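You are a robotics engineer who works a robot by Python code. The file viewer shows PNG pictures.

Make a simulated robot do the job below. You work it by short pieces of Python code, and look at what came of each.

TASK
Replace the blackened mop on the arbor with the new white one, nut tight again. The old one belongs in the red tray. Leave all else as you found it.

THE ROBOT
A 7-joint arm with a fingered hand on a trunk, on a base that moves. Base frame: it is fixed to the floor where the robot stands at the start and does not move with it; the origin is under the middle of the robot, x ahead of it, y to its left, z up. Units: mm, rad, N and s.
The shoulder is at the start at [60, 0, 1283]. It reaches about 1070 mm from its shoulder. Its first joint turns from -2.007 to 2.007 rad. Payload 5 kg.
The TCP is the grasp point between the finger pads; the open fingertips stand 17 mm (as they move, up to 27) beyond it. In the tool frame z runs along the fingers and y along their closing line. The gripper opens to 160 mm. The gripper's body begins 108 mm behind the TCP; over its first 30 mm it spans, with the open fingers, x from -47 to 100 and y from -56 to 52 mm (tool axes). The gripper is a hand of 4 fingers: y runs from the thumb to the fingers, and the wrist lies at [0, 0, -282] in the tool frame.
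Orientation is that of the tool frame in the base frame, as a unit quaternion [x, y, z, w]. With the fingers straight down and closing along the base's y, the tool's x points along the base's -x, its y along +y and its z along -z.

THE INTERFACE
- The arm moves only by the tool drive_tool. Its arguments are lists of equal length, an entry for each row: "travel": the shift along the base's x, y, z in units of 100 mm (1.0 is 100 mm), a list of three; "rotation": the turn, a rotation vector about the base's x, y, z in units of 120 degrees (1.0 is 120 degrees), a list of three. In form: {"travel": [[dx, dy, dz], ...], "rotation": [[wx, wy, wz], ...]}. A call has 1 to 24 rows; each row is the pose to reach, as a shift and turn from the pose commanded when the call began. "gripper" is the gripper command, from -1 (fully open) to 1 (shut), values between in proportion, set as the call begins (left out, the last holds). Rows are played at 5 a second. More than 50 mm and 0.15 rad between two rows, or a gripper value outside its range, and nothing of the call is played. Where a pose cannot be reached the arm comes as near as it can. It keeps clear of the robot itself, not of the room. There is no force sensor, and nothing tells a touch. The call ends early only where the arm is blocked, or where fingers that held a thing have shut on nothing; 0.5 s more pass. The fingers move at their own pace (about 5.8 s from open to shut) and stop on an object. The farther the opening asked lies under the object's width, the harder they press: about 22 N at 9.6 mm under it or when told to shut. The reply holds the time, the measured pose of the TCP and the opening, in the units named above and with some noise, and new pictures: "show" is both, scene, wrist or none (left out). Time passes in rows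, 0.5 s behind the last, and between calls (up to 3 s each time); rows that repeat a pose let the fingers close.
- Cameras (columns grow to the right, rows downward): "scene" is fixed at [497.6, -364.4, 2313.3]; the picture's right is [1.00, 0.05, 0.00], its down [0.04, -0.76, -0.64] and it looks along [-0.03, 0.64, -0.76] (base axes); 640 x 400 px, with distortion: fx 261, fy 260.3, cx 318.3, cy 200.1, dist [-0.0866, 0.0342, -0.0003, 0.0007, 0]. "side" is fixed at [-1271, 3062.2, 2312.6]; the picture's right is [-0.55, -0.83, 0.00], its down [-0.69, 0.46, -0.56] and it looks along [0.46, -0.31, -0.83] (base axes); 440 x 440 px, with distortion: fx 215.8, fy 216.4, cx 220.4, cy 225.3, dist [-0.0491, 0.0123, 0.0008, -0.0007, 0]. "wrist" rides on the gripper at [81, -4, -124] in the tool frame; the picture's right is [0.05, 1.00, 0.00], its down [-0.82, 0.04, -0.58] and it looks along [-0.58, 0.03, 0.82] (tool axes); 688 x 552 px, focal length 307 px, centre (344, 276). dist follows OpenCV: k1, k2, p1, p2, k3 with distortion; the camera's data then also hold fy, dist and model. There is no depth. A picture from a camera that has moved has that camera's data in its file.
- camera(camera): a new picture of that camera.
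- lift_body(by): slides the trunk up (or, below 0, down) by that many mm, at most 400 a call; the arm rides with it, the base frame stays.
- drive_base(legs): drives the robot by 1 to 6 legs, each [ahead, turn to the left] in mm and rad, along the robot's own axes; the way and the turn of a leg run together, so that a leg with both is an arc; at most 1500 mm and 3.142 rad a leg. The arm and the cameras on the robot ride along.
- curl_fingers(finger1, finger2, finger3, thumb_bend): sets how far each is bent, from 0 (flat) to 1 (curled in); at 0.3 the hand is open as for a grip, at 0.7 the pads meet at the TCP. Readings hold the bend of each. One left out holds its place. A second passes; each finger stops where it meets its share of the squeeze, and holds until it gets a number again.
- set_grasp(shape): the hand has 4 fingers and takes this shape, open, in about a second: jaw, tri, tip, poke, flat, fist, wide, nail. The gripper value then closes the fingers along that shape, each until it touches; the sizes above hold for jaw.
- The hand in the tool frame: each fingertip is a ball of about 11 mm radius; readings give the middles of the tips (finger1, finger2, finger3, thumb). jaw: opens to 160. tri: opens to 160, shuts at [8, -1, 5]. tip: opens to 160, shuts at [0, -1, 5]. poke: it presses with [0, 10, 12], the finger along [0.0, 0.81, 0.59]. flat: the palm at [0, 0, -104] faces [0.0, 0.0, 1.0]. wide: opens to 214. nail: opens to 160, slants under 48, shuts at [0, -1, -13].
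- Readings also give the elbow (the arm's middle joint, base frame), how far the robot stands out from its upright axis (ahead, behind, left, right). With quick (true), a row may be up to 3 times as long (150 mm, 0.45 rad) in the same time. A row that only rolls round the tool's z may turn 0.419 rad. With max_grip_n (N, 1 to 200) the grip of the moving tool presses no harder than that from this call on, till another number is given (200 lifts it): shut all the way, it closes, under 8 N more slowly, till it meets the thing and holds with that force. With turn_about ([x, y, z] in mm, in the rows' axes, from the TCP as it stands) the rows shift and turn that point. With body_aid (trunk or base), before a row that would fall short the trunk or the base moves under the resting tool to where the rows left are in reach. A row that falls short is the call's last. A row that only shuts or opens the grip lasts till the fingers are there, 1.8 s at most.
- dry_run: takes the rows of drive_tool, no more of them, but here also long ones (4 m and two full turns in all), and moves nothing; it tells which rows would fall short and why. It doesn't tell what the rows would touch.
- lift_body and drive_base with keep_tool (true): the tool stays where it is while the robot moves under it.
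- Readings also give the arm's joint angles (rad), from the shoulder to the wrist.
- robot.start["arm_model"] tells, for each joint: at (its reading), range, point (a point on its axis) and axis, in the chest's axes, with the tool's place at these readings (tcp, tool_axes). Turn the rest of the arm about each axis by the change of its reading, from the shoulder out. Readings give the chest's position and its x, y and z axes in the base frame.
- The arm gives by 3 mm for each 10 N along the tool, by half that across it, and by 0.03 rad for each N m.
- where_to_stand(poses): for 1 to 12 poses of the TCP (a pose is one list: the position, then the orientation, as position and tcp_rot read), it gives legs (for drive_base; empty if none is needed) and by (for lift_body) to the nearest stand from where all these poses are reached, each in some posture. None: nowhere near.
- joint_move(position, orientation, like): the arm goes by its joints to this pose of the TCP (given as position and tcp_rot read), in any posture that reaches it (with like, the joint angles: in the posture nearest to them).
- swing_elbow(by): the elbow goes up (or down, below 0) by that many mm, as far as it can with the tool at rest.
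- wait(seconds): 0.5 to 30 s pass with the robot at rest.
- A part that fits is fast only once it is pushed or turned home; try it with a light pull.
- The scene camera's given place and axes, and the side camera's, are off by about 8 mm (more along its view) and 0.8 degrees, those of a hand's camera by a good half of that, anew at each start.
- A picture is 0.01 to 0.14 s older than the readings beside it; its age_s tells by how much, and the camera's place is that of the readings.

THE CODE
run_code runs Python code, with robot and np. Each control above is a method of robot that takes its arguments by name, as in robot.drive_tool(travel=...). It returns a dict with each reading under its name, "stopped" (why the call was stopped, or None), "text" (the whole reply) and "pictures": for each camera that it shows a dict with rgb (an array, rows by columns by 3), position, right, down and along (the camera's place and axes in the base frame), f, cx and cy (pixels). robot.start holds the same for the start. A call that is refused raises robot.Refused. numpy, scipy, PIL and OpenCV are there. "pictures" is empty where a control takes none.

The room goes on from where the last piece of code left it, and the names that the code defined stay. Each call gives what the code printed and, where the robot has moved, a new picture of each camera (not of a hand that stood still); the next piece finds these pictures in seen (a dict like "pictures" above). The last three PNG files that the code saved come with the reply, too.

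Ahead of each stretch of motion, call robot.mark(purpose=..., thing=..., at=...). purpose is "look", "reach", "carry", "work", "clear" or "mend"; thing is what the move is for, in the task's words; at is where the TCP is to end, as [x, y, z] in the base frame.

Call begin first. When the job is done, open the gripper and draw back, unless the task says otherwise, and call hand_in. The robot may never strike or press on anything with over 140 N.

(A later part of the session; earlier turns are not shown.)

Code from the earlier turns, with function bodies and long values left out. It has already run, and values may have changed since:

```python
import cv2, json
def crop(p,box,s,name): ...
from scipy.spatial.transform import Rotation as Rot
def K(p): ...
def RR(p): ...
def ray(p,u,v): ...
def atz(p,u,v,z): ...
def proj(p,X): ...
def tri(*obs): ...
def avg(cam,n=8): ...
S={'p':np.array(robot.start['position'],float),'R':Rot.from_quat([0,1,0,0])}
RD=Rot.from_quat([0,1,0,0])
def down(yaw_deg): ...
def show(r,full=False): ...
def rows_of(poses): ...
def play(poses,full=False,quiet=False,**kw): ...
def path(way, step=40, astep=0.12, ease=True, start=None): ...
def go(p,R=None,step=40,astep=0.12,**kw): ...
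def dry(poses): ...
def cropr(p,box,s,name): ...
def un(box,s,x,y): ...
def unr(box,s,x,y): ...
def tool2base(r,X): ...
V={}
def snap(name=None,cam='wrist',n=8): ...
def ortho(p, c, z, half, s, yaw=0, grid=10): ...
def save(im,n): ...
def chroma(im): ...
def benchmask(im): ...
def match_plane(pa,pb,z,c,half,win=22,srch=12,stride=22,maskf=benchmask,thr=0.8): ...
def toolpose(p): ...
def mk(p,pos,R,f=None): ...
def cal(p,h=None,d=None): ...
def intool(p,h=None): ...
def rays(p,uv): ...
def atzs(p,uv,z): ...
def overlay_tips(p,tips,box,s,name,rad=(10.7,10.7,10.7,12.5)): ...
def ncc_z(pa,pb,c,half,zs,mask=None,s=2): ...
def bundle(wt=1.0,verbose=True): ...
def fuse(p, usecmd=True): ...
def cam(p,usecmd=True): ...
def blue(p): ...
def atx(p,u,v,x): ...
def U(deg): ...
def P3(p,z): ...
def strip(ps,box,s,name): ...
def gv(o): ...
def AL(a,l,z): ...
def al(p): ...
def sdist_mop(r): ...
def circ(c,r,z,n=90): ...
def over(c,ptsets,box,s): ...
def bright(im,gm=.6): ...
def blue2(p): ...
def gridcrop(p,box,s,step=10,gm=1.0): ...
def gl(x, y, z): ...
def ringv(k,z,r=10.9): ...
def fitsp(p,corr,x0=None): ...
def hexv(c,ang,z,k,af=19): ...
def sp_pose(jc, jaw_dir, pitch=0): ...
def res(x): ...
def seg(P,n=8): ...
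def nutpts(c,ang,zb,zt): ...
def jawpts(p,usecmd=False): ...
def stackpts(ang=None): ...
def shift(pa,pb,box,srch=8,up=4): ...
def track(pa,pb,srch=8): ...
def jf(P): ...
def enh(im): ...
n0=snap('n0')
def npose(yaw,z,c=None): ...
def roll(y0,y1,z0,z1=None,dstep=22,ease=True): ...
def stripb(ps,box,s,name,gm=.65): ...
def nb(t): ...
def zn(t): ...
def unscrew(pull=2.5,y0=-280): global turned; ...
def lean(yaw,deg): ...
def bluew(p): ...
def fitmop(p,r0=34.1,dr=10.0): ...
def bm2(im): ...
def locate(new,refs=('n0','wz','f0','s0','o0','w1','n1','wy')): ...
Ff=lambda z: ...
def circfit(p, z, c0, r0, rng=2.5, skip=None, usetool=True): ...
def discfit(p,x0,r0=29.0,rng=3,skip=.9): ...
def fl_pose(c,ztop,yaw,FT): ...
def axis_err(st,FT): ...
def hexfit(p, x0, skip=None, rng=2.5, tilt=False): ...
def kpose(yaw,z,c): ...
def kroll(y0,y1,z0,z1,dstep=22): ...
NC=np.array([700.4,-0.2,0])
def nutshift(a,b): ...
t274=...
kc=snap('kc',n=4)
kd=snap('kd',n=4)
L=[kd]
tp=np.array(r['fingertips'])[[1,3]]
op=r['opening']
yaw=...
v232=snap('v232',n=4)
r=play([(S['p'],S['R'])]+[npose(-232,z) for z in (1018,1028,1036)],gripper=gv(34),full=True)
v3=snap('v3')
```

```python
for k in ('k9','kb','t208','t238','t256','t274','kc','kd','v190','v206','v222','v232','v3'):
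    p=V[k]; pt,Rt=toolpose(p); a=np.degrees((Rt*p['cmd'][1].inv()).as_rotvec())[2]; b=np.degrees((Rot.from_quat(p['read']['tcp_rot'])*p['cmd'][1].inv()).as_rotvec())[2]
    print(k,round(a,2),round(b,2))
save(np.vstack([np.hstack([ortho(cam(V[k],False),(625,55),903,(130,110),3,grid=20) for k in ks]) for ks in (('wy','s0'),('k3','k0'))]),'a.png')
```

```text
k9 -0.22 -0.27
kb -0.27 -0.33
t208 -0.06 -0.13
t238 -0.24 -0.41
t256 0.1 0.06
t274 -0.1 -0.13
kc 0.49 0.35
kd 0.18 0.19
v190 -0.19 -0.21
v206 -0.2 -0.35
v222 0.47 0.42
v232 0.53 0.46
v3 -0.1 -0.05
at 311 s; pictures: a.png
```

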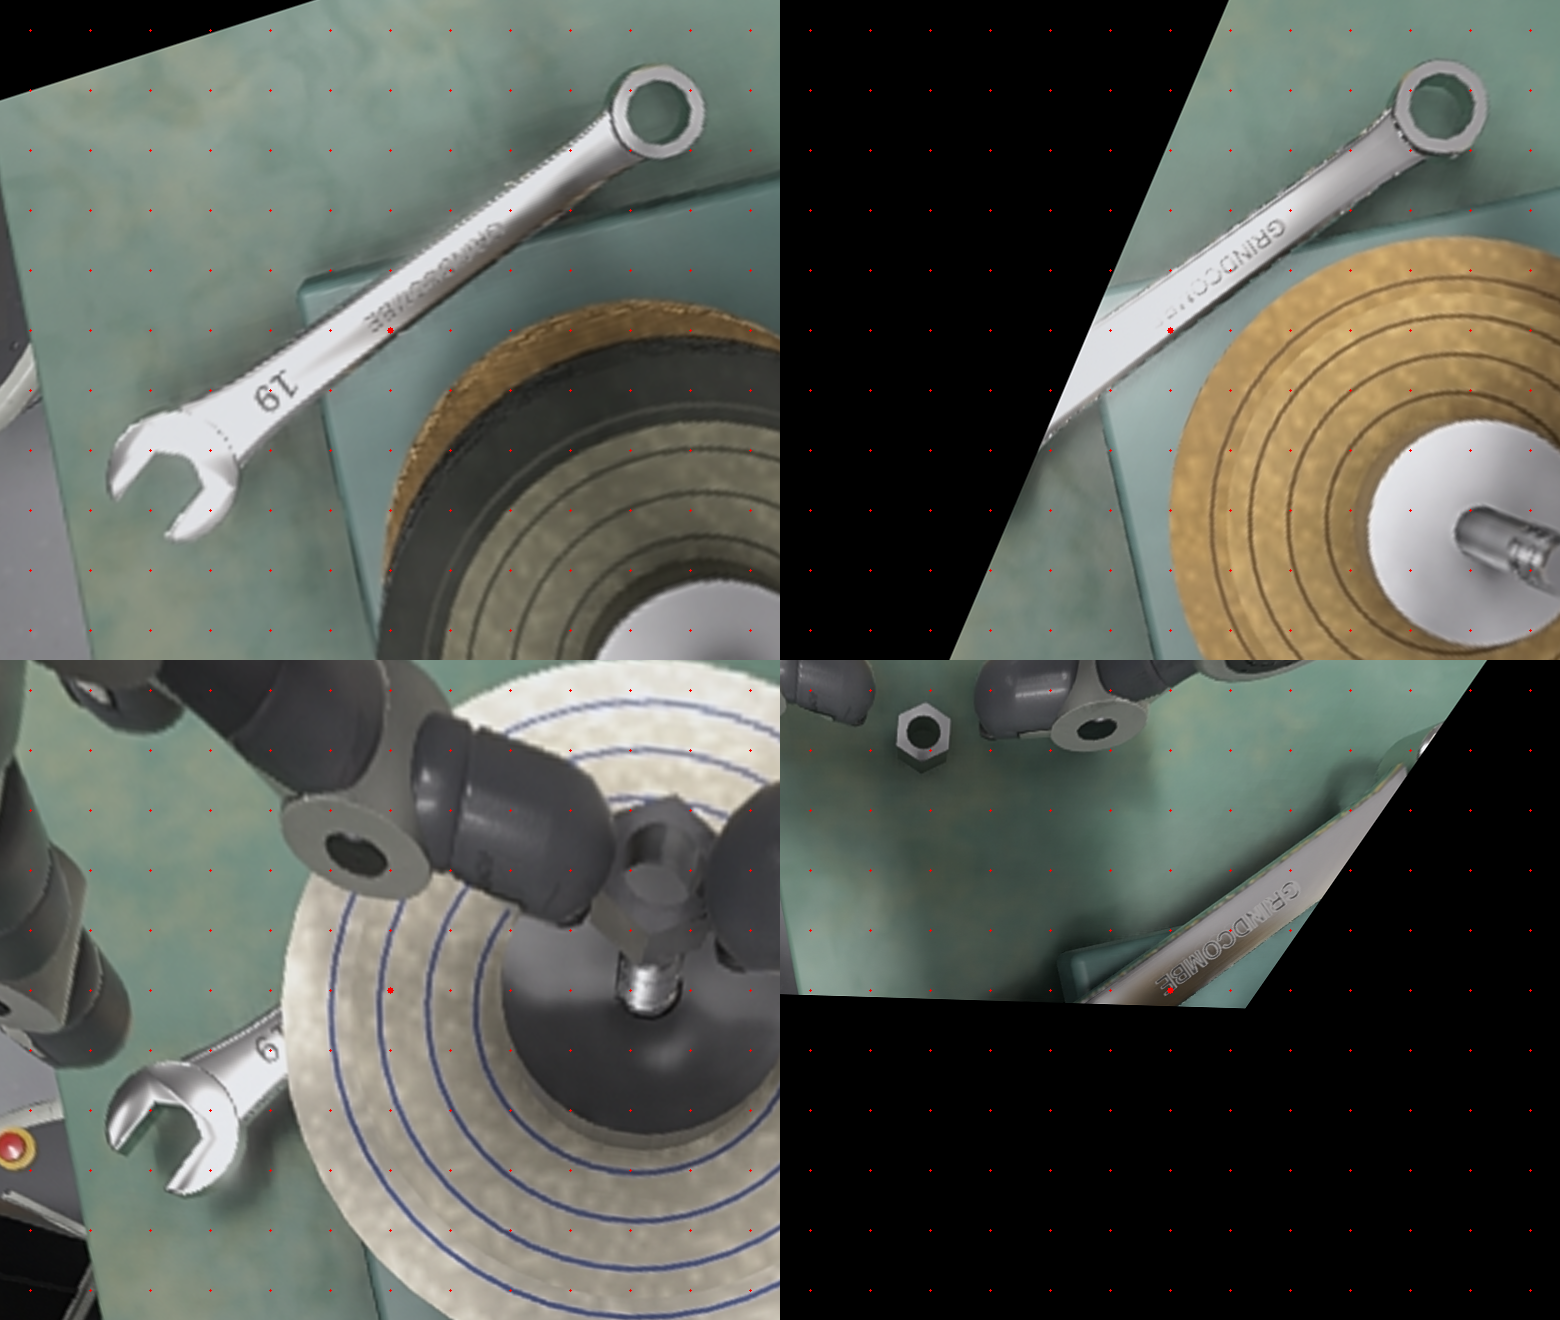

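```python
r=robot.camera(camera='scene'); ps=r['pictures']['scene']
r2=robot.camera(camera='side'); 
r3=robot.camera(camera='wrist'); 
print(r3['text'])
from PIL import Image
Image.fromarray(ps['rgb']).resize((1280,800),Image.LANCZOS).save('scene.png')
Image.fromarray(r3['pictures']['wrist']['rgb']).save('wrist.png')
print(list(V.keys()))
```

```text
taken
['w1', 'w2', 'w0', 'w3', 'w4', 'w5', 'w6', 'w7', 'w8', 'w9', 'wa', 'wb', 'wc', 'wd', 'we', 'wf', 'wg', 'wh', 'wi', 'wj', 'wk', 'wi2', 'wj2', 'wk2', 'wl2', 'wm', 'wn', 'wo', 'wp', 'wq', 'wr', 'ws', 'wt', 'wu', 'wv', 'ww', 'wx', 'wy', 'wz', 'n0', 'n1', 'n2', 'n3', 'n4', 'u678', 'u1038', 'o1038', 'u1398', 'm0', 'm1', 'm2', 'm3', 'f0', 'f1', 'f2', 'f3', 'f4', 'f5', 'f6', 'o0', 'o1', 'o2', 'o3', 'o4', 'o5', 'o6', 's0', 's1', 's2', 's3', 's4', 's5', 's6', 's7', 'g0', 'g1', 'g2', 'g3', 'g4', 'g5', 'g6', 'g7', 'g8', 'k0', 'k1', 'k2', 'k3', 'k4', 'k5', 'k6', 'k7', 'k8', 'k9', 'ka', 'kb', 't208', 't238', 't256', 't274', 'kc', 'kd', 'v190', 'v206', 'v222', 'v232', 'v3']
at 311 s; pictures: scene.png, wrist.png
```

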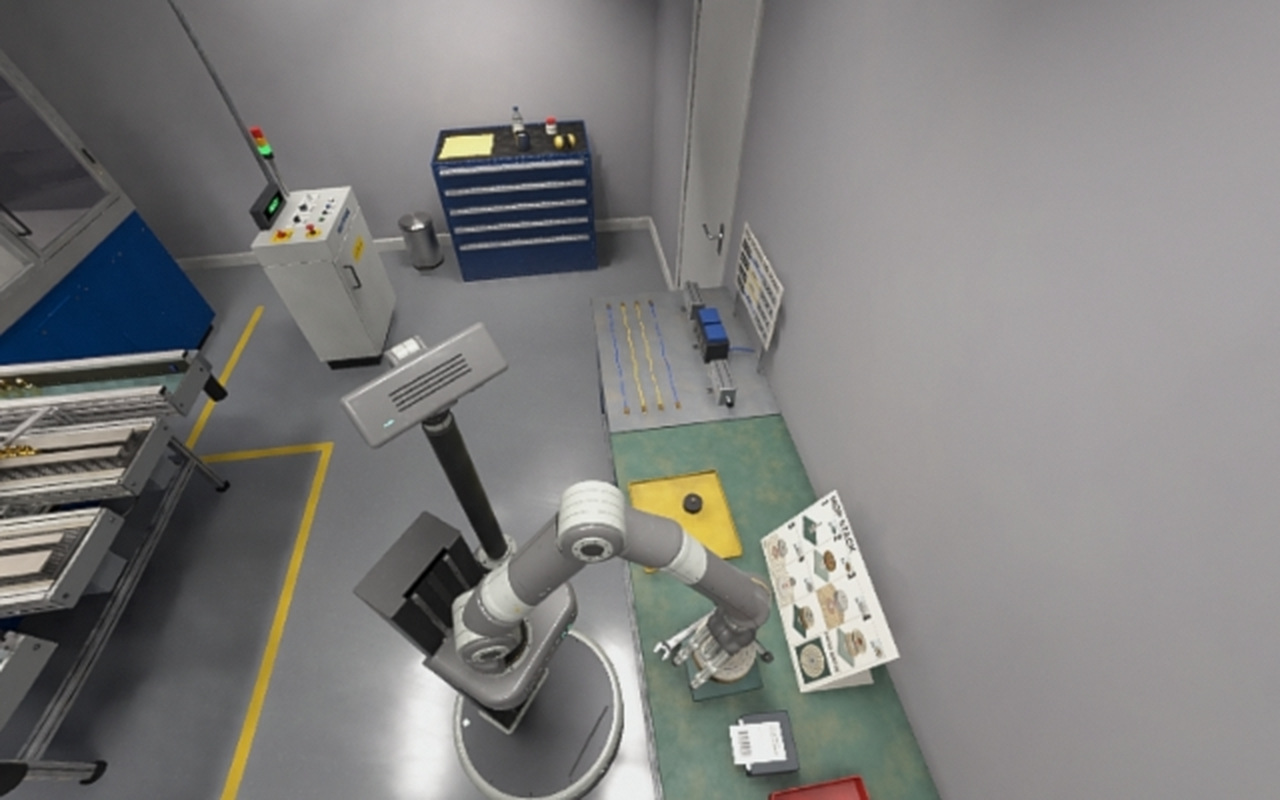

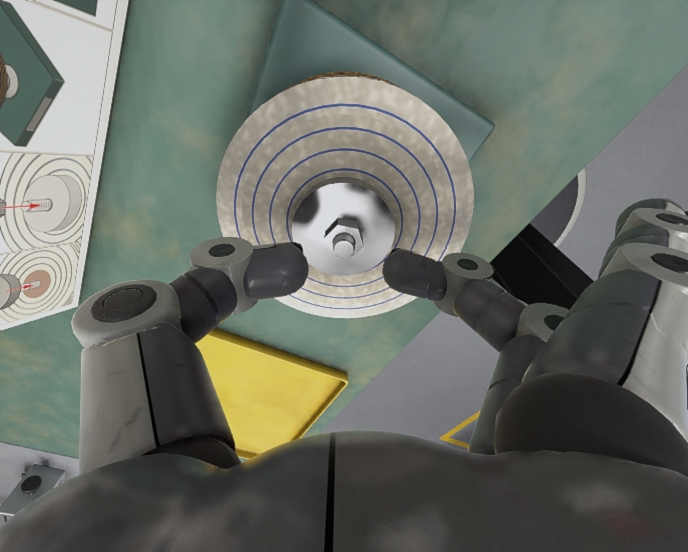

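```python
pts=np.array([[715,128,903],[636,69,903],[552,6,903]])
for k,p in V.items():
    try:
        c=cam(p,False); uv=proj(c,pts)
        z=(pts-c['position'])@np.array(c['along'])
        if (z>0).all() and (uv[:,0]>0).all() and (uv[:,0]<688).all() and (uv[:,1]>0).all() and (uv[:,1]<430).all(): print(k,np.round(p['cmd'][0]),np.round(uv).tolist())
    except Exception as e: print(k,e)
p=snap('sc9','scene',8)
save(cv2.resize(p['rgb'][220:400,290:460],None,fx=6,fy=6,interpolation=cv2.INTER_CUBIC),'a.png')
```

```text
w1 [ 590.  -10. 1070.] [[441.0, 288.0], [414.0, 221.0], [374.0, 123.0]]
w0 [ 388. -338. 1233.] [[570.0, 318.0], [559.0, 286.0], [544.0, 245.0]]
ws [ 599.  137. 1054.] [[433.0, 232.0], [341.0, 252.0], [246.0, 273.0]]
wt [ 619.  122. 1026.] [[425.0, 233.0], [320.0, 246.0], [208.0, 259.0]]
wu [ 637.  103. 1025.] [[423.0, 216.0], [314.0, 228.0], [197.0, 241.0]]
wv [ 631.  109. 1027.] [[425.0, 216.0], [317.0, 228.0], [201.0, 241.0]]
ww [ 636.  104. 1027.] [[423.0, 216.0], [315.0, 228.0], [199.0, 241.0]]
wx [ 628.  113. 1027.] [[424.0, 218.0], [317.0, 230.0], [201.0, 244.0]]
wy [ 660.   60. 1085.] [[429.0, 105.0], [326.0, 143.0], [230.0, 179.0]]
wz [ 699.    1. 1052.] [[264.0, 257.0], [356.0, 257.0], [454.0, 256.0]]
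n0 [ 699.    1. 1036.] [[260.0, 264.0], [355.0, 264.0], [457.0, 264.0]]
n1 [ 699.   -0. 1014.] [[259.0, 279.0], [360.0, 276.0], [469.0, 273.0]]
n2 [ 699.   -0. 1014.] [[259.0, 278.0], [359.0, 276.0], [467.0, 272.0]]
n3 [ 700.   -0. 1014.] [[180.0, 150.0], [265.0, 246.0], [329.0, 318.0]]
n4 [ 699.    0. 1016.] [[347.0, 303.0], [424.0, 247.0], [534.0, 165.0]]
u678 [ 699.    0. 1019.] [[346.0, 302.0], [423.0, 246.0], [533.0, 165.0]]
u1038 [ 699.    0. 1021.] [[347.0, 301.0], [423.0, 245.0], [531.0, 165.0]]
o1038 [ 699.    0. 1016.] [[349.0, 304.0], [427.0, 247.0], [538.0, 165.0]]
u1398 [ 699.    0. 1020.] [[347.0, 301.0], [424.0, 244.0], [533.0, 163.0]]
m0 [ 699.    0. 1052.] [[347.0, 284.0], [417.0, 229.0], [514.0, 153.0]]
f0 [ 699.   -0. 1026.] [[301.0, 291.0], [391.0, 263.0], [502.0, 228.0]]
f1 [ 700.   -0. 1011.] [[298.0, 297.0], [392.0, 269.0], [508.0, 234.0]]
f2 [ 700.   -0. 1004.] [[297.0, 303.0], [391.0, 274.0], [508.0, 238.0]]
f3 [ 700.   -0. 1018.] [[297.0, 297.0], [389.0, 268.0], [503.0, 233.0]]
f4 [ 700.   -0. 1028.] [[300.0, 289.0], [389.0, 261.0], [500.0, 226.0]]
g4 [ 697.   -2. 1044.] [[317.0, 276.0], [405.0, 260.0], [520.0, 239.0]]
g5 [ 698.   -2. 1032.] [[315.0, 280.0], [405.0, 264.0], [523.0, 243.0]]
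g6 [ 700.   -2. 1031.] [[311.0, 283.0], [402.0, 265.0], [518.0, 242.0]]
g7 [ 699.   -2. 1010.] [[305.0, 295.0], [400.0, 276.0], [523.0, 251.0]]
g8 [ 700.   -0. 1055.] [[298.0, 273.0], [383.0, 250.0], [485.0, 222.0]]
k3 [ 698.   -1. 1037.] [[346.0, 292.0], [418.0, 236.0], [521.0, 158.0]]
k4 [ 699.   -1. 1031.] [[348.0, 296.0], [421.0, 240.0], [525.0, 160.0]]
k5 [ 699.   -1. 1024.] [[347.0, 301.0], [423.0, 244.0], [530.0, 164.0]]
k6 [ 699.   -1. 1016.] [[347.0, 305.0], [424.0, 248.0], [535.0, 166.0]]
k7 [ 699.   -1. 1014.] [[331.0, 305.0], [414.0, 258.0], [527.0, 192.0]]
k8 [ 699.   -0. 1016.] [[330.0, 304.0], [413.0, 257.0], [526.0, 192.0]]
k9 [ 699.   -0. 1014.] [[331.0, 305.0], [414.0, 257.0], [528.0, 192.0]]
ka [ 699.   -0. 1016.] [[330.0, 303.0], [414.0, 256.0], [527.0, 190.0]]
kb [ 700.   -1. 1012.] [[186.0, 187.0], [282.0, 261.0], [359.0, 320.0]]
t208 [ 700.   -1. 1012.] [[207.0, 231.0], [309.0, 274.0], [401.0, 313.0]]
t238 [ 700.   -1. 1012.] [[260.0, 282.0], [360.0, 279.0], [470.0, 275.0]]
t256 [ 699.   -0. 1012.] [[296.0, 299.0], [389.0, 272.0], [504.0, 238.0]]
t274 [ 699.   -0. 1012.] [[337.0, 306.0], [419.0, 256.0], [534.0, 186.0]]
kc [ 701.   -1. 1015.] [[187.0, 71.0], [237.0, 209.0], [271.0, 303.0]]
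kd [ 701.   -1. 1012.] [[177.0, 136.0], [259.0, 241.0], [320.0, 317.0]]
v190 [ 700.   -1. 1012.] [[184.0, 186.0], [281.0, 260.0], [358.0, 319.0]]
v206 [ 700.   -1. 1012.] [[204.0, 226.0], [307.0, 272.0], [397.0, 313.0]]
v222 [ 700.   -1. 1012.] [[229.0, 257.0], [332.0, 278.0], [433.0, 299.0]]
v232 [ 700.   -1. 1012.] [[247.0, 271.0], [349.0, 277.0], [455.0, 284.0]]
v3 [ 700.   -1. 1036.] [[253.0, 260.0], [349.0, 265.0], [449.0, 271.0]]
at 311 s; pictures: a.png
```

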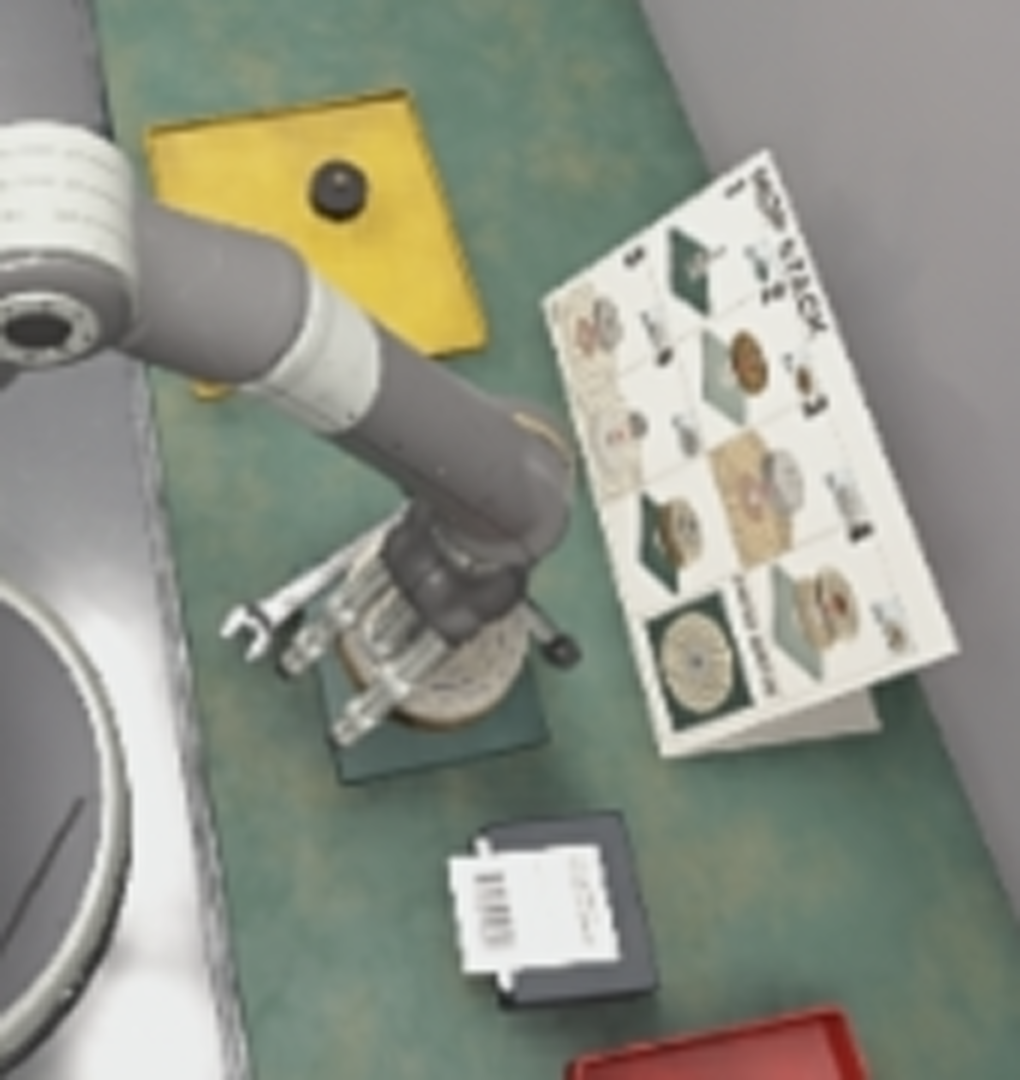

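```python
save(np.hstack([V['wy']['rgb'],V['kc']['rgb']]),'a.png')
c=cam(V['wy'],False); c2=cam(V['kc'],False)
save(np.hstack([ortho(c,(640,60),903,150,2.4,0,20),ortho(c2,(640,60),903,150,2.4,0,20)]),'b.png')
save(np.hstack([V['wr']['rgb'],V['ws']['rgb']]),'c.png')
for k in ['wo','wp','wq','wr','ws','n1','n2','n3','kc','v3']:
    rd=V[k]['read']; print(k,np.round(V[k]['cmd'][0]),rd['opening'],rd['fingertips'],rd['bend'])
print(S['r']['text'])
```

```text
wo [557. 279. 965.] 29.8 [[30.1, 123.6, -13.5], [0.0, 26.1, -10.7], [-29.3, 124.0, -14.7], [-0.2, -27.7, -14.1]] [0.02, 0.67, 0.02, 0.52]
wp [554. 295. 922.] 27.7 [[29.7, 23.6, 5.8], [0.7, 23.6, 6.1], [-29.8, 24.6, 5.4], [0.5, -27.3, 3.7]] [0.63, 0.63, 0.64, 0.63]
wq [556. 295. 901.] 16.4 [[30.6, 16.1, 5.6], [-0.3, 16.7, 6.2], [-30.1, 17.1, 6.3], [-0.3, -19.8, 3.1]] [0.67, 0.67, 0.67, 0.65]
wr [556. 295. 925.] 16.1 [[30.2, 16.6, 6.2], [-0.3, 16.7, 6.2], [-29.4, 18.3, 6.6], [-0.3, -19.8, 3.1]] [0.67, 0.67, 0.67, 0.65]
ws [ 599.  137. 1054.] 16.1 [[30.2, 16.6, 6.2], [-0.3, 16.7, 6.2], [-30.1, 17.2, 6.1], [-0.3, -19.8, 3.1]] [0.67, 0.67, 0.67, 0.65]
n1 [ 699.   -0. 1014.] 28.5 [[30.3, 122.7, -14.8], [-0.4, 24.6, -12.1], [-29.9, 122.7, -12.0], [0.0, -27.0, -13.6]] [0.02, 0.68, 0.03, 0.53]
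n2 [ 699.   -0. 1014.] 10.7 [[30.0, 97.2, 4.6], [0.3, 15.8, -11.5], [-30.0, 106.1, -0.1], [-0.3, -19.2, -13.9]] [0.25, 0.72, 0.16, 0.57]
n3 [ 700.   -0. 1014.] 10.7 [[30.1, 94.1, 4.3], [0.3, 15.8, -11.5], [-30.1, 102.5, 2.2], [-0.3, -19.2, -13.9]] [0.27, 0.72, 0.18, 0.57]
kc [ 701.   -1. 1015.] 26.0 [[30.0, 124.6, -15.7], [0.1, 22.8, -12.8], [-30.1, 125.3, -14.6], [0.1, -25.8, -14.4]] [0.02, 0.69, 0.01, 0.54]
v3 [ 700.   -1. 1036.] 34.1 [[30.0, 123.4, -14.6], [-1.6, 28.1, -11.0], [-30.4, 123.6, -15.9], [0.0, -29.6, -14.7]] [0.02, 0.66, 0.02, 0.51]
time_s: 311.2
position: [699.0, -0.6, 1037.7]
tcp_rot: [0.899, -0.439, -0.002, -0.001]
opening: 34.1
shape: nail
bend: [0.02, 0.66, 0.02, 0.51]
fingertips: [[30.0, 123.4, -14.6], [-1.6, 28.1, -11.0], [-30.4, 123.6, -15.9], [0.0, -29.6, -14.7]]
joint angles: [-0.799, 0.536, -0.274, 1.936, 0.009, 0.815, 2.199]
elbow: [416.2, 6.9, 1594.3]
joints allow a turn about the tool's z of: [2.269, -5.934]
trunk travel left (down, up): [-891.0, 99.0]
robot x, y, heading: [145.7, -31.6, -0.454]
stands out: [588.0, 302.0, 365.0, 345.0]
chest position: [142.5, -34.5, 1282.4]
chest axes: [[0.8971, -0.4418, -0.0001], [0.4418, 0.8971, -0.0002], [0.0002, 0.0001, 1.0]]
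at 311 s; pictures: a.png, b.png, c.png
```

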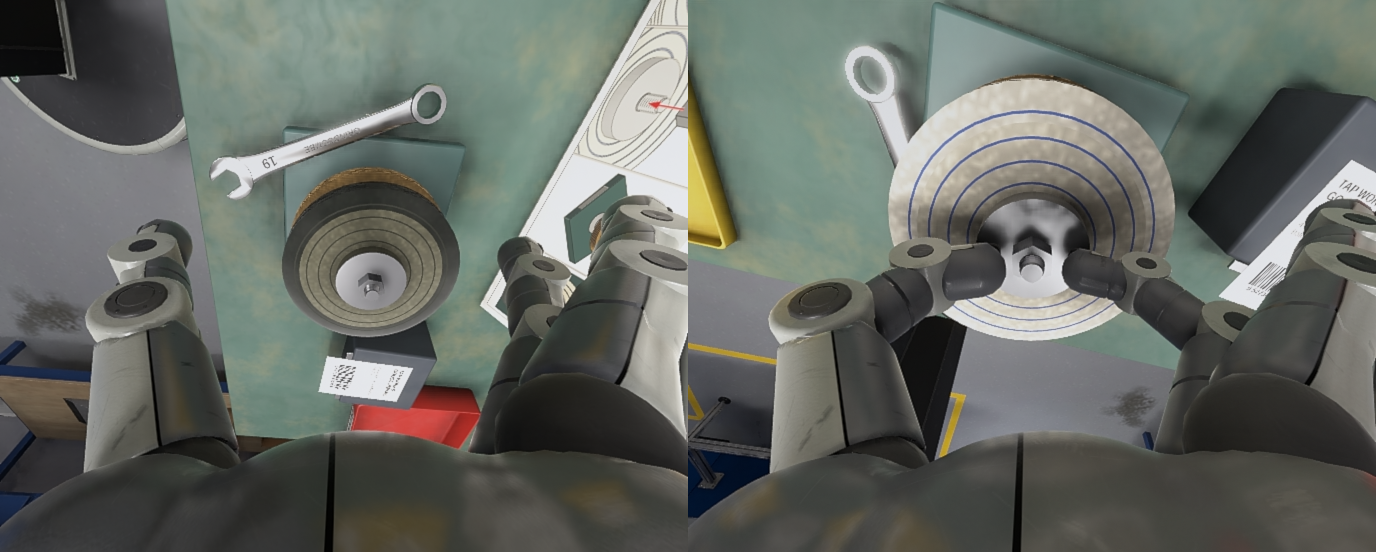

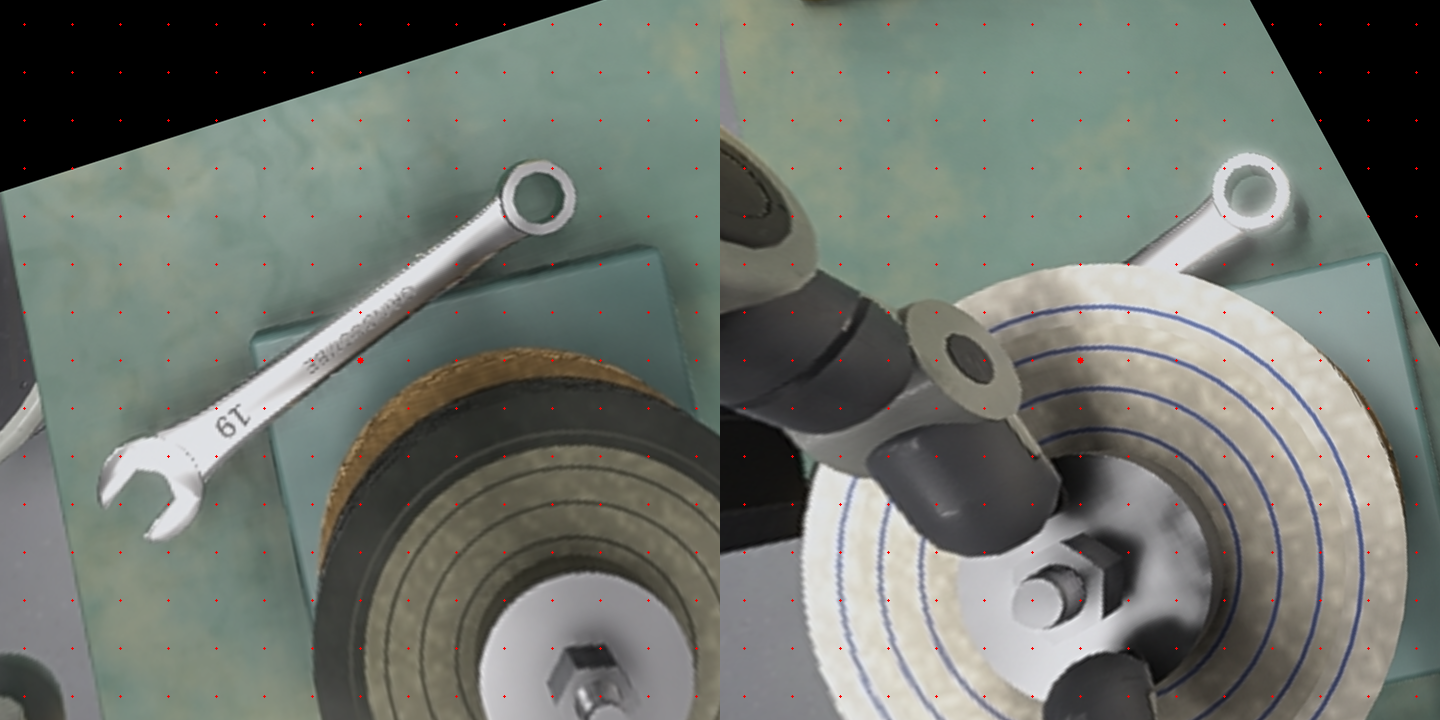

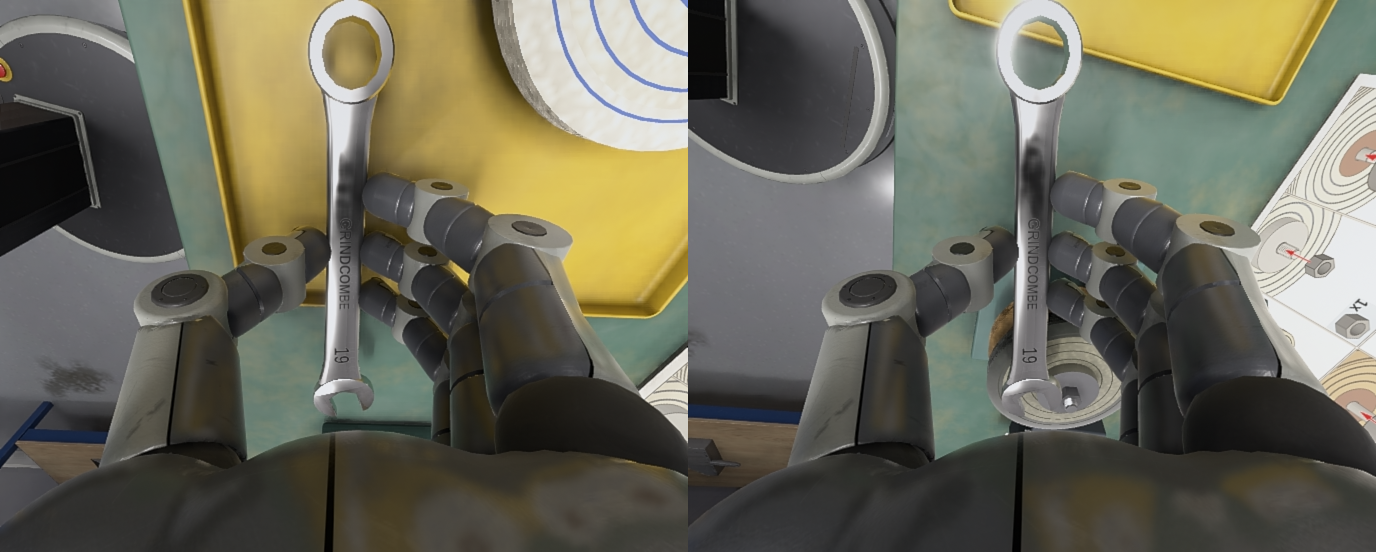

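```python
ims=[]
for k in ['w1','wt','wu','wz','n0','v3']:
    ims.append(bright(ortho(cam(V[k],False),NC,1023,20,10,0,0),.6))
save(np.vstack([np.hstack(ims[:3]),np.hstack(ims[3:])]),'a.png')
c=cam(V['wy'],False)
m=np.array([636,69.]); 
save(ortho(c,m+U(216.5)[:2]*60,902,(80,60),8,216.5,10),'b.png')
print(U(10))
```

```text
[0.985 0.174 0.   ]
at 311 s; pictures: a.png, b.png
```

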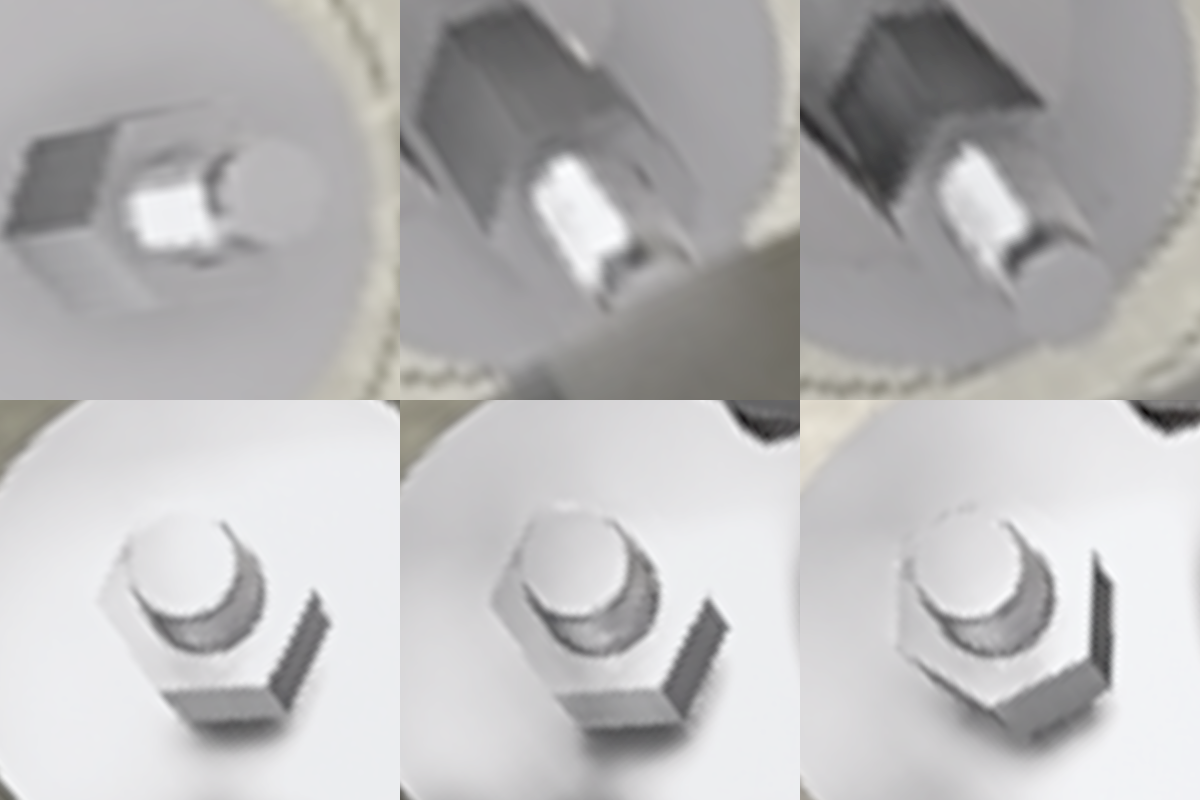

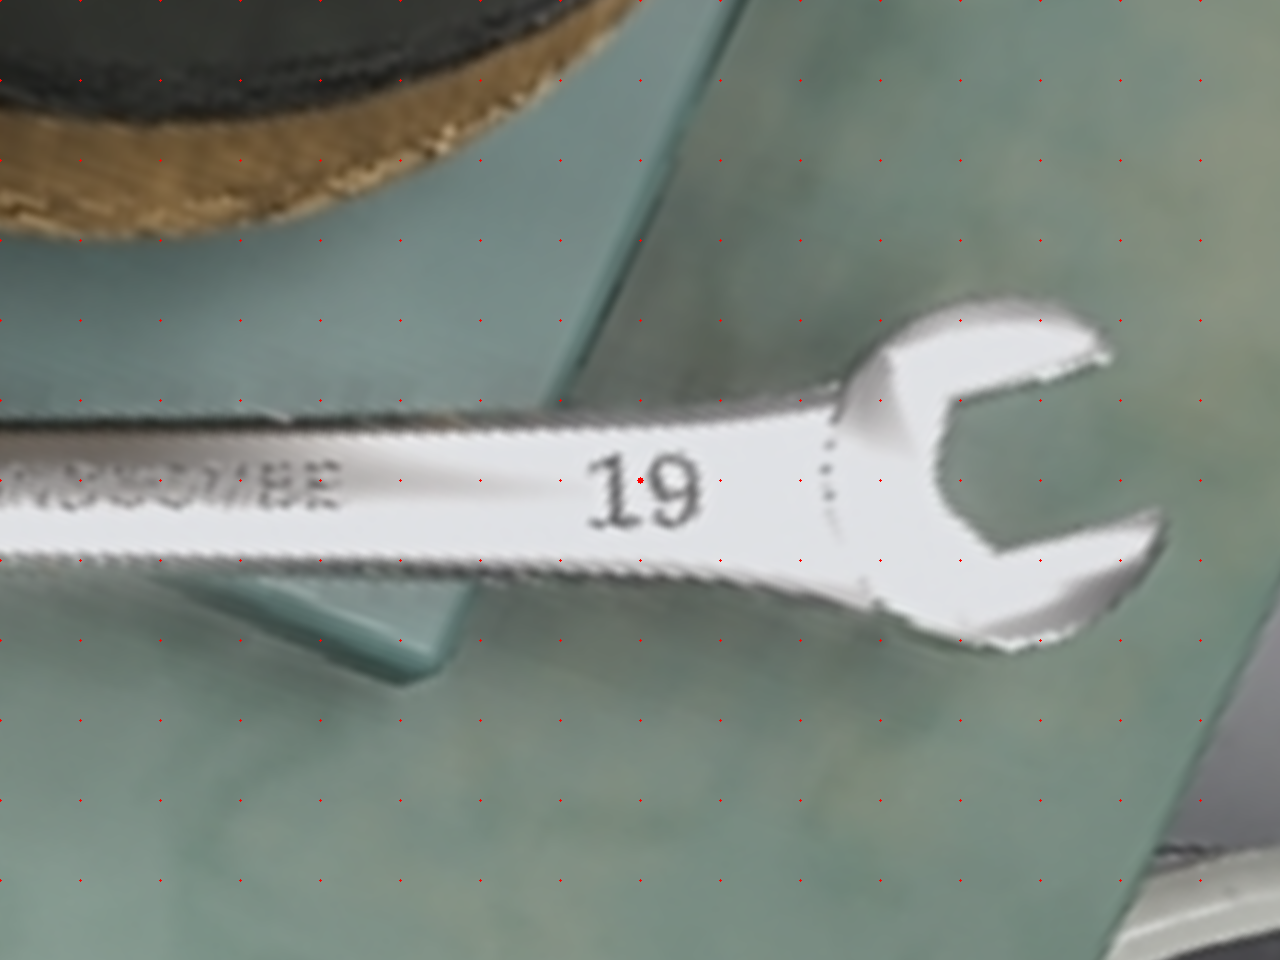

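```python
ks=['wt','wu','wv','ww','wx']
for k in ks:
    rd=V[k]['read']; print(k,np.round(V[k]['cmd'][0],1),rd['position'],np.round(toolpose(V[k])[0],1),rd['opening'],rd['time_s'],np.degrees((V[k]['cmd'][1]*RD.inv()).as_rotvec()))
ims=[bright(ortho(cam(V[k],False),NC,1023,40,5,0,0),.8) for k in ks+['wy']]
save(np.vstack([np.hstack(ims[:3]),np.hstack(ims[3:])]),'a.png')
ims=[gridcrop(V[k],(295,350,395,450),4.5) for k in ks+['ws']]
save(np.vstack([np.hstack(ims[:3]),np.hstack(ims[3:])]),'b.png')
for k in ['n1','n2','n3','n4','kb','t208','t238','t256','t274','kc','kd','v190','v206','v222','v232']:
    rd=V[k]['read']; print(k,rd['time_s'],rd['opening'],np.round(np.degrees((V[k]['cmd'][1]*RD.inv()).as_rotvec())[2],1),np.round(np.degrees((toolpose(V[k])[1]*V[k]['cmd'][1].inv()).as_rotvec()),2))
```

```text
wt [ 618.8  122.  1025.6] [619.0, 122.4, 1026.1] [ 618.8  124.3 1026.6] 16.0 93.8 [  5.907   0.424 -61.008]
wu [ 637.4  103.1 1024.9] [632.9, 109.1, 1024.7] [ 633.4  108.8 1023.7] 16.0 95.6 [  5.907   0.424 -61.008]
wv [ 631.4  109.2 1027.2] [629.5, 108.6, 1027.4] [ 630.4  108.9 1026. ] 15.9 96.5 [  5.907   0.424 -61.008]
ww [ 636.3  104.2 1027.2] [632.3, 109.3, 1026.8] [ 631.8  109.3 1026.8] 15.9 97.2 [  5.907   0.424 -61.008]
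wx [ 627.9  112.8 1027.2] [629.6, 110.6, 1027.3] [ 628.8  112.9 1026.5] 10.4 98.5 [  5.907   0.424 -61.008]
n1 108.0 28.5 122.0 [-0.03  0.38  0.27]
n2 110.2 10.7 122.0 [0.14 0.38 0.45]
n3 112.7 10.7 -178.0 [-0.07 -0.13  0.19]
n4 116.2 10.5 80.0 [ 0.02 -0.12  0.4 ]
kb 294.4 12.4 170.0 [-0.08 -0.13 -0.27]
t208 295.5 12.4 152.0 [-0.13 -0.2  -0.06]
t238 297.0 12.3 122.0 [ 0.21  0.09 -0.24]
t256 298.0 11.8 104.0 [-0.07  0.04  0.1 ]
t274 299.1 11.8 86.0 [ 0.11 -0.1  -0.1 ]
kc 302.1 26.0 -154.0 [-0.16 -0.02  0.49]
kd 304.5 12.0 -174.0 [0.18 0.19 0.18]
v190 305.7 12.0 170.0 [-0.18  0.2  -0.19]
v206 306.8 12.0 154.0 [ 0.13  0.07 -0.2 ]
v222 307.9 11.3 138.0 [-0.02 -0.1   0.47]
v232 308.9 11.2 128.0 [0.1  0.11 0.53]
at 311 s; pictures: a.png, b.png
```

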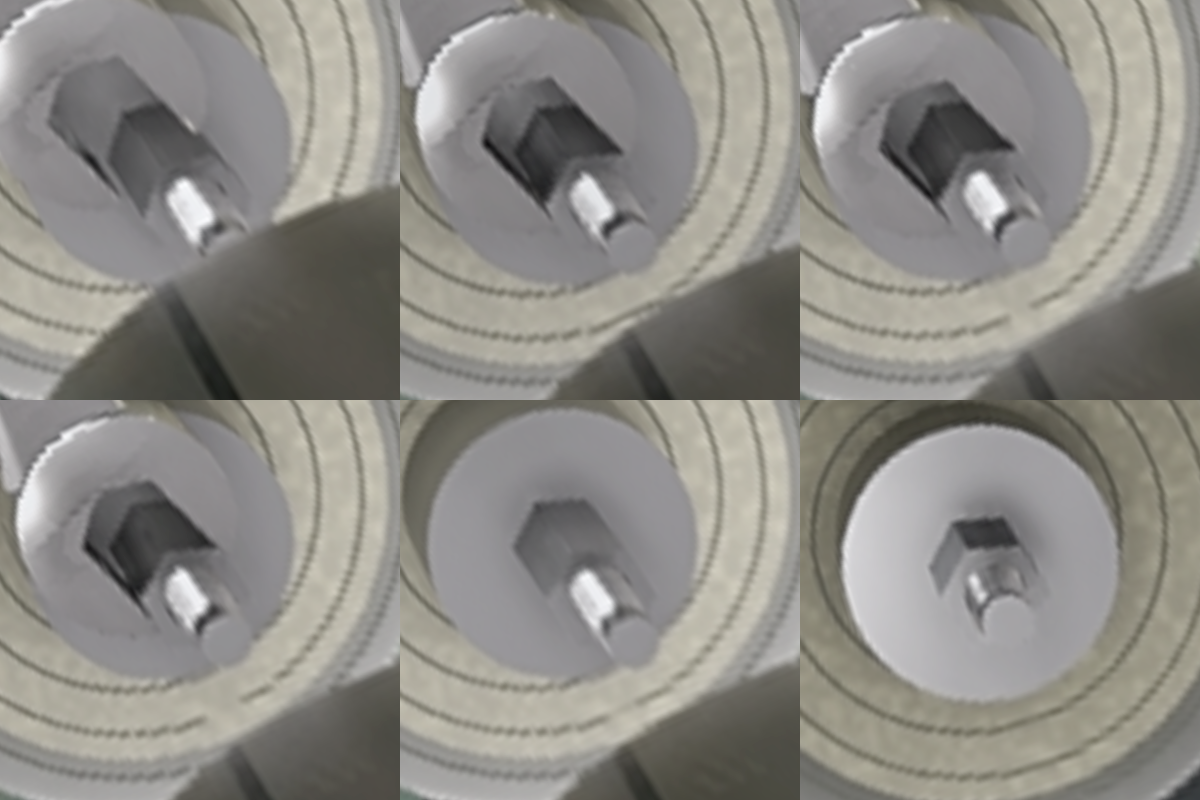

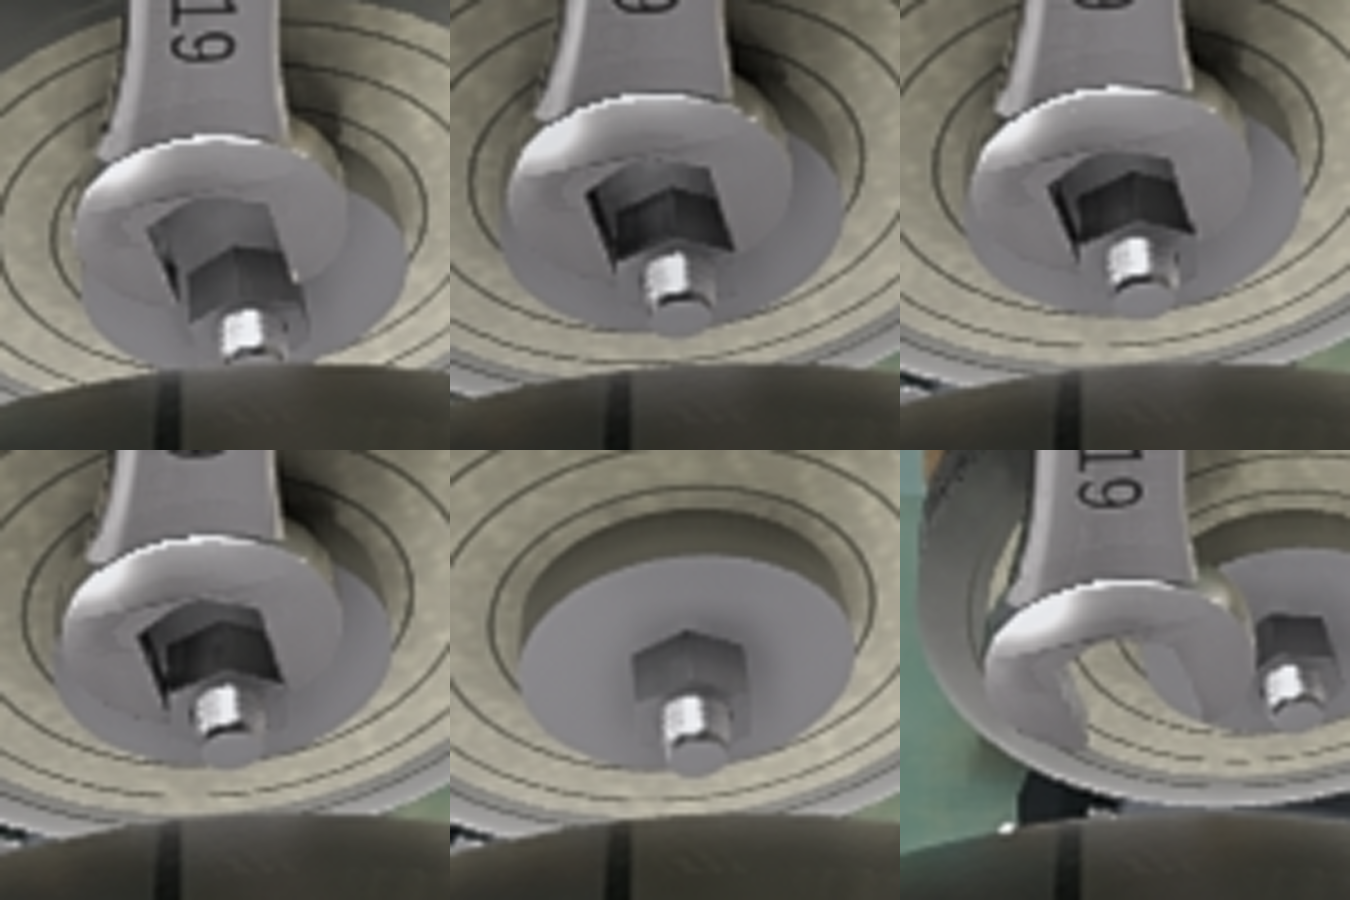

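```python
SD=216.5
def SL(a,n,z): return P3(m,z)+a*U(SD)+n*U(SD+90)
yawg=33.5
p0=S['p'].copy(); p1=SL(79.5,-2,1050)
n=33; w=np.ones(n); w[0]=w[-1]=.55; f=np.cumsum(w)/w.sum()
poses=[]
for a in f:
    p=p0+(p1-p0)*(a*a*(3-2*a)); p[2]=1036+14*a+22*np.sin(np.pi*a**.6)
    poses.append((p,down(-232+(yawg+232)*a)))
print(np.radians((yawg+232)/w.sum()))
r=robot.where_to_stand(poses=[list(SL(79.5,-2,904))+list(down(yawg).as_quat()),[545,310,904]+list(down(yawg+68).as_quat())]); print(r['text'])
robot.mark(purpose='reach',thing='spanner',at=SL(79.5,-2,904).tolist())
r=play(poses[:17],True)
if not r['stopped']: r=play(poses[17:],True)
if not r['stopped']:
    r=robot.set_grasp(shape='jaw'); S['r']=r; print(r['text'])
p=snap('x0'); c=cam(p,False)
save(ortho(c,m+U(216.5)[:2]*60,902,(80,60),8,216.5,10),'b.png')
```

```text
0.14435667177710107
legs: []
by: 0.0
t 315.0 stop None pos [ 632.4   13.7 1063.9] err [0.148 1.884 1.817] roterr(deg) [-0.176 -0.317  0.009] open 34.1
 joints [-0.403, 0.354, 0.248, 2.138, -0.342, 0.766, 0.182] tips [[30.0, 123.4, -14.6], [-1.6, 28.1, -11.0], [-30.4, 123.6, -15.9], [0.0, -29.6, -14.7]] bend [0.02, 0.66, 0.02, 0.51] elbow [368.6, -59.5, 1631.6] chest [142.4, -34.6, 1282.4]
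t 318.7 stop None pos [ 571.3   23.8 1050.1] err [0.396 0.481 0.1  ] roterr(deg) [-0.11  -0.033  0.107] open 34.1
 joints [0.012, 0.356, 0.754, 2.313, -0.616, 0.709, -1.726] tips [[30.0, 123.4, -14.6], [-1.6, 28.1, -11.0], [-30.4, 123.6, -15.9], [0.0, -29.6, -14.7]] bend [0.02, 0.66, 0.02, 0.51] elbow [351.1, -107.6, 1635.8] chest [142.4, -34.6, 1282.1]
time_s: 319.6
position: [571.4, 23.8, 1050.0]
tcp_rot: [-0.288, 0.958, -0.001, -0.001]
opening: 159.2
shape: jaw
bend: [0.29, 0.32, 0.29, 0.31]
fingertips: [[29.9, 91.2, 5.6], [0.4, 85.8, 8.4], [-29.9, 91.5, 5.5], [-0.1, -91.2, 5.0]]
joint angles: [0.01, 0.356, 0.752, 2.313, -0.616, 0.709, -1.724]
elbow: [351.1, -107.6, 1635.8]
trunk travel left (down, up): [-891.0, 99.0]
robot x, y, heading: [145.7, -31.6, -0.454]
stands out: [458.0, 302.0, 345.0, 345.0]
chest position: [142.5, -34.6, 1282.1]
chest axes: [[0.8971, -0.4418, -0.0001], [0.4418, 0.8971, -0.0001], [0.0001, 0.0001, 1.0]]
at 320 s; pictures: scene, wrist, side, b.png
```

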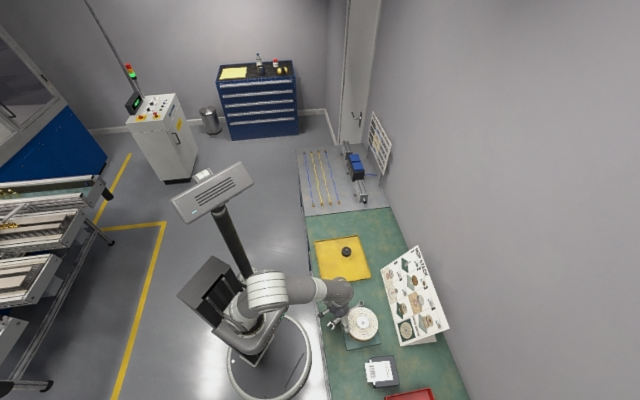

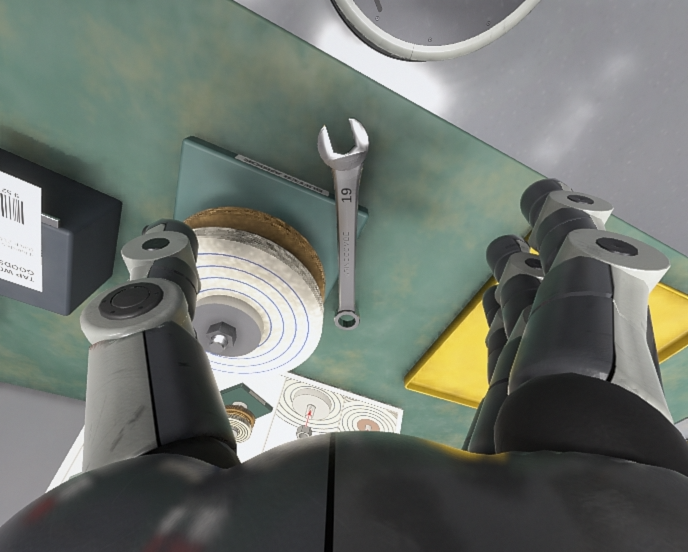

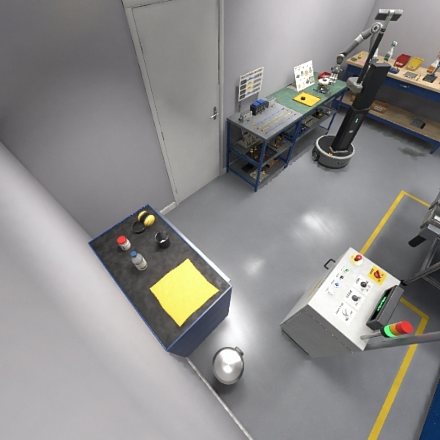

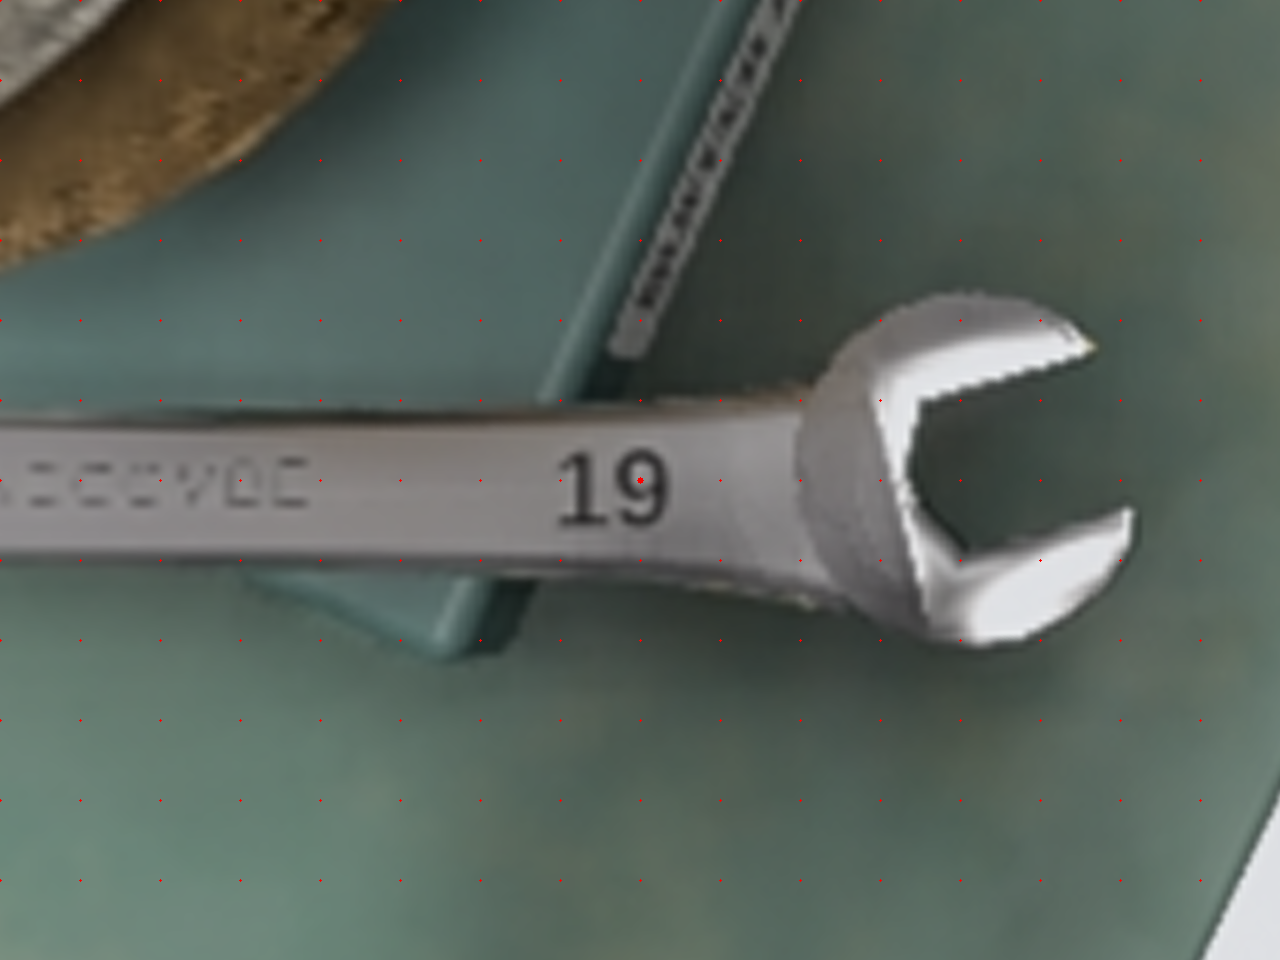

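```python
r=play(path([(SL(82,-2,945),down(32))],step=6.5),True,gripper=gv(56))
p=snap('x1'); c=cam(p,False)
save(ortho(c,m+U(216.5)[:2]*60,902,(80,60),8,216.5,10),'b.png')
save(gridcrop(p,(150,60,500,400),3,gm=.8),'a.png')
```

```text
t 323.6 stop None pos [568.1  21.3 946.5] err [-0.794 -0.532  1.5  ] roterr(deg) [-0.063  0.22   0.158] open 56.2
 joints [-0.239, 0.593, 0.468, 2.316, -0.853, 0.443, -1.36] tips [[30.4, 37.9, 5.8], [0.4, 38.0, 5.4], [-30.4, 38.3, 4.8], [0.3, -40.2, 4.0]] bend [0.56, 0.56, 0.56, 0.56] elbow [440.6, -95.6, 1581.0] chest [142.4, -34.7, 1282.1]
at 324 s; pictures: scene, wrist, side, b.png, a.png
```

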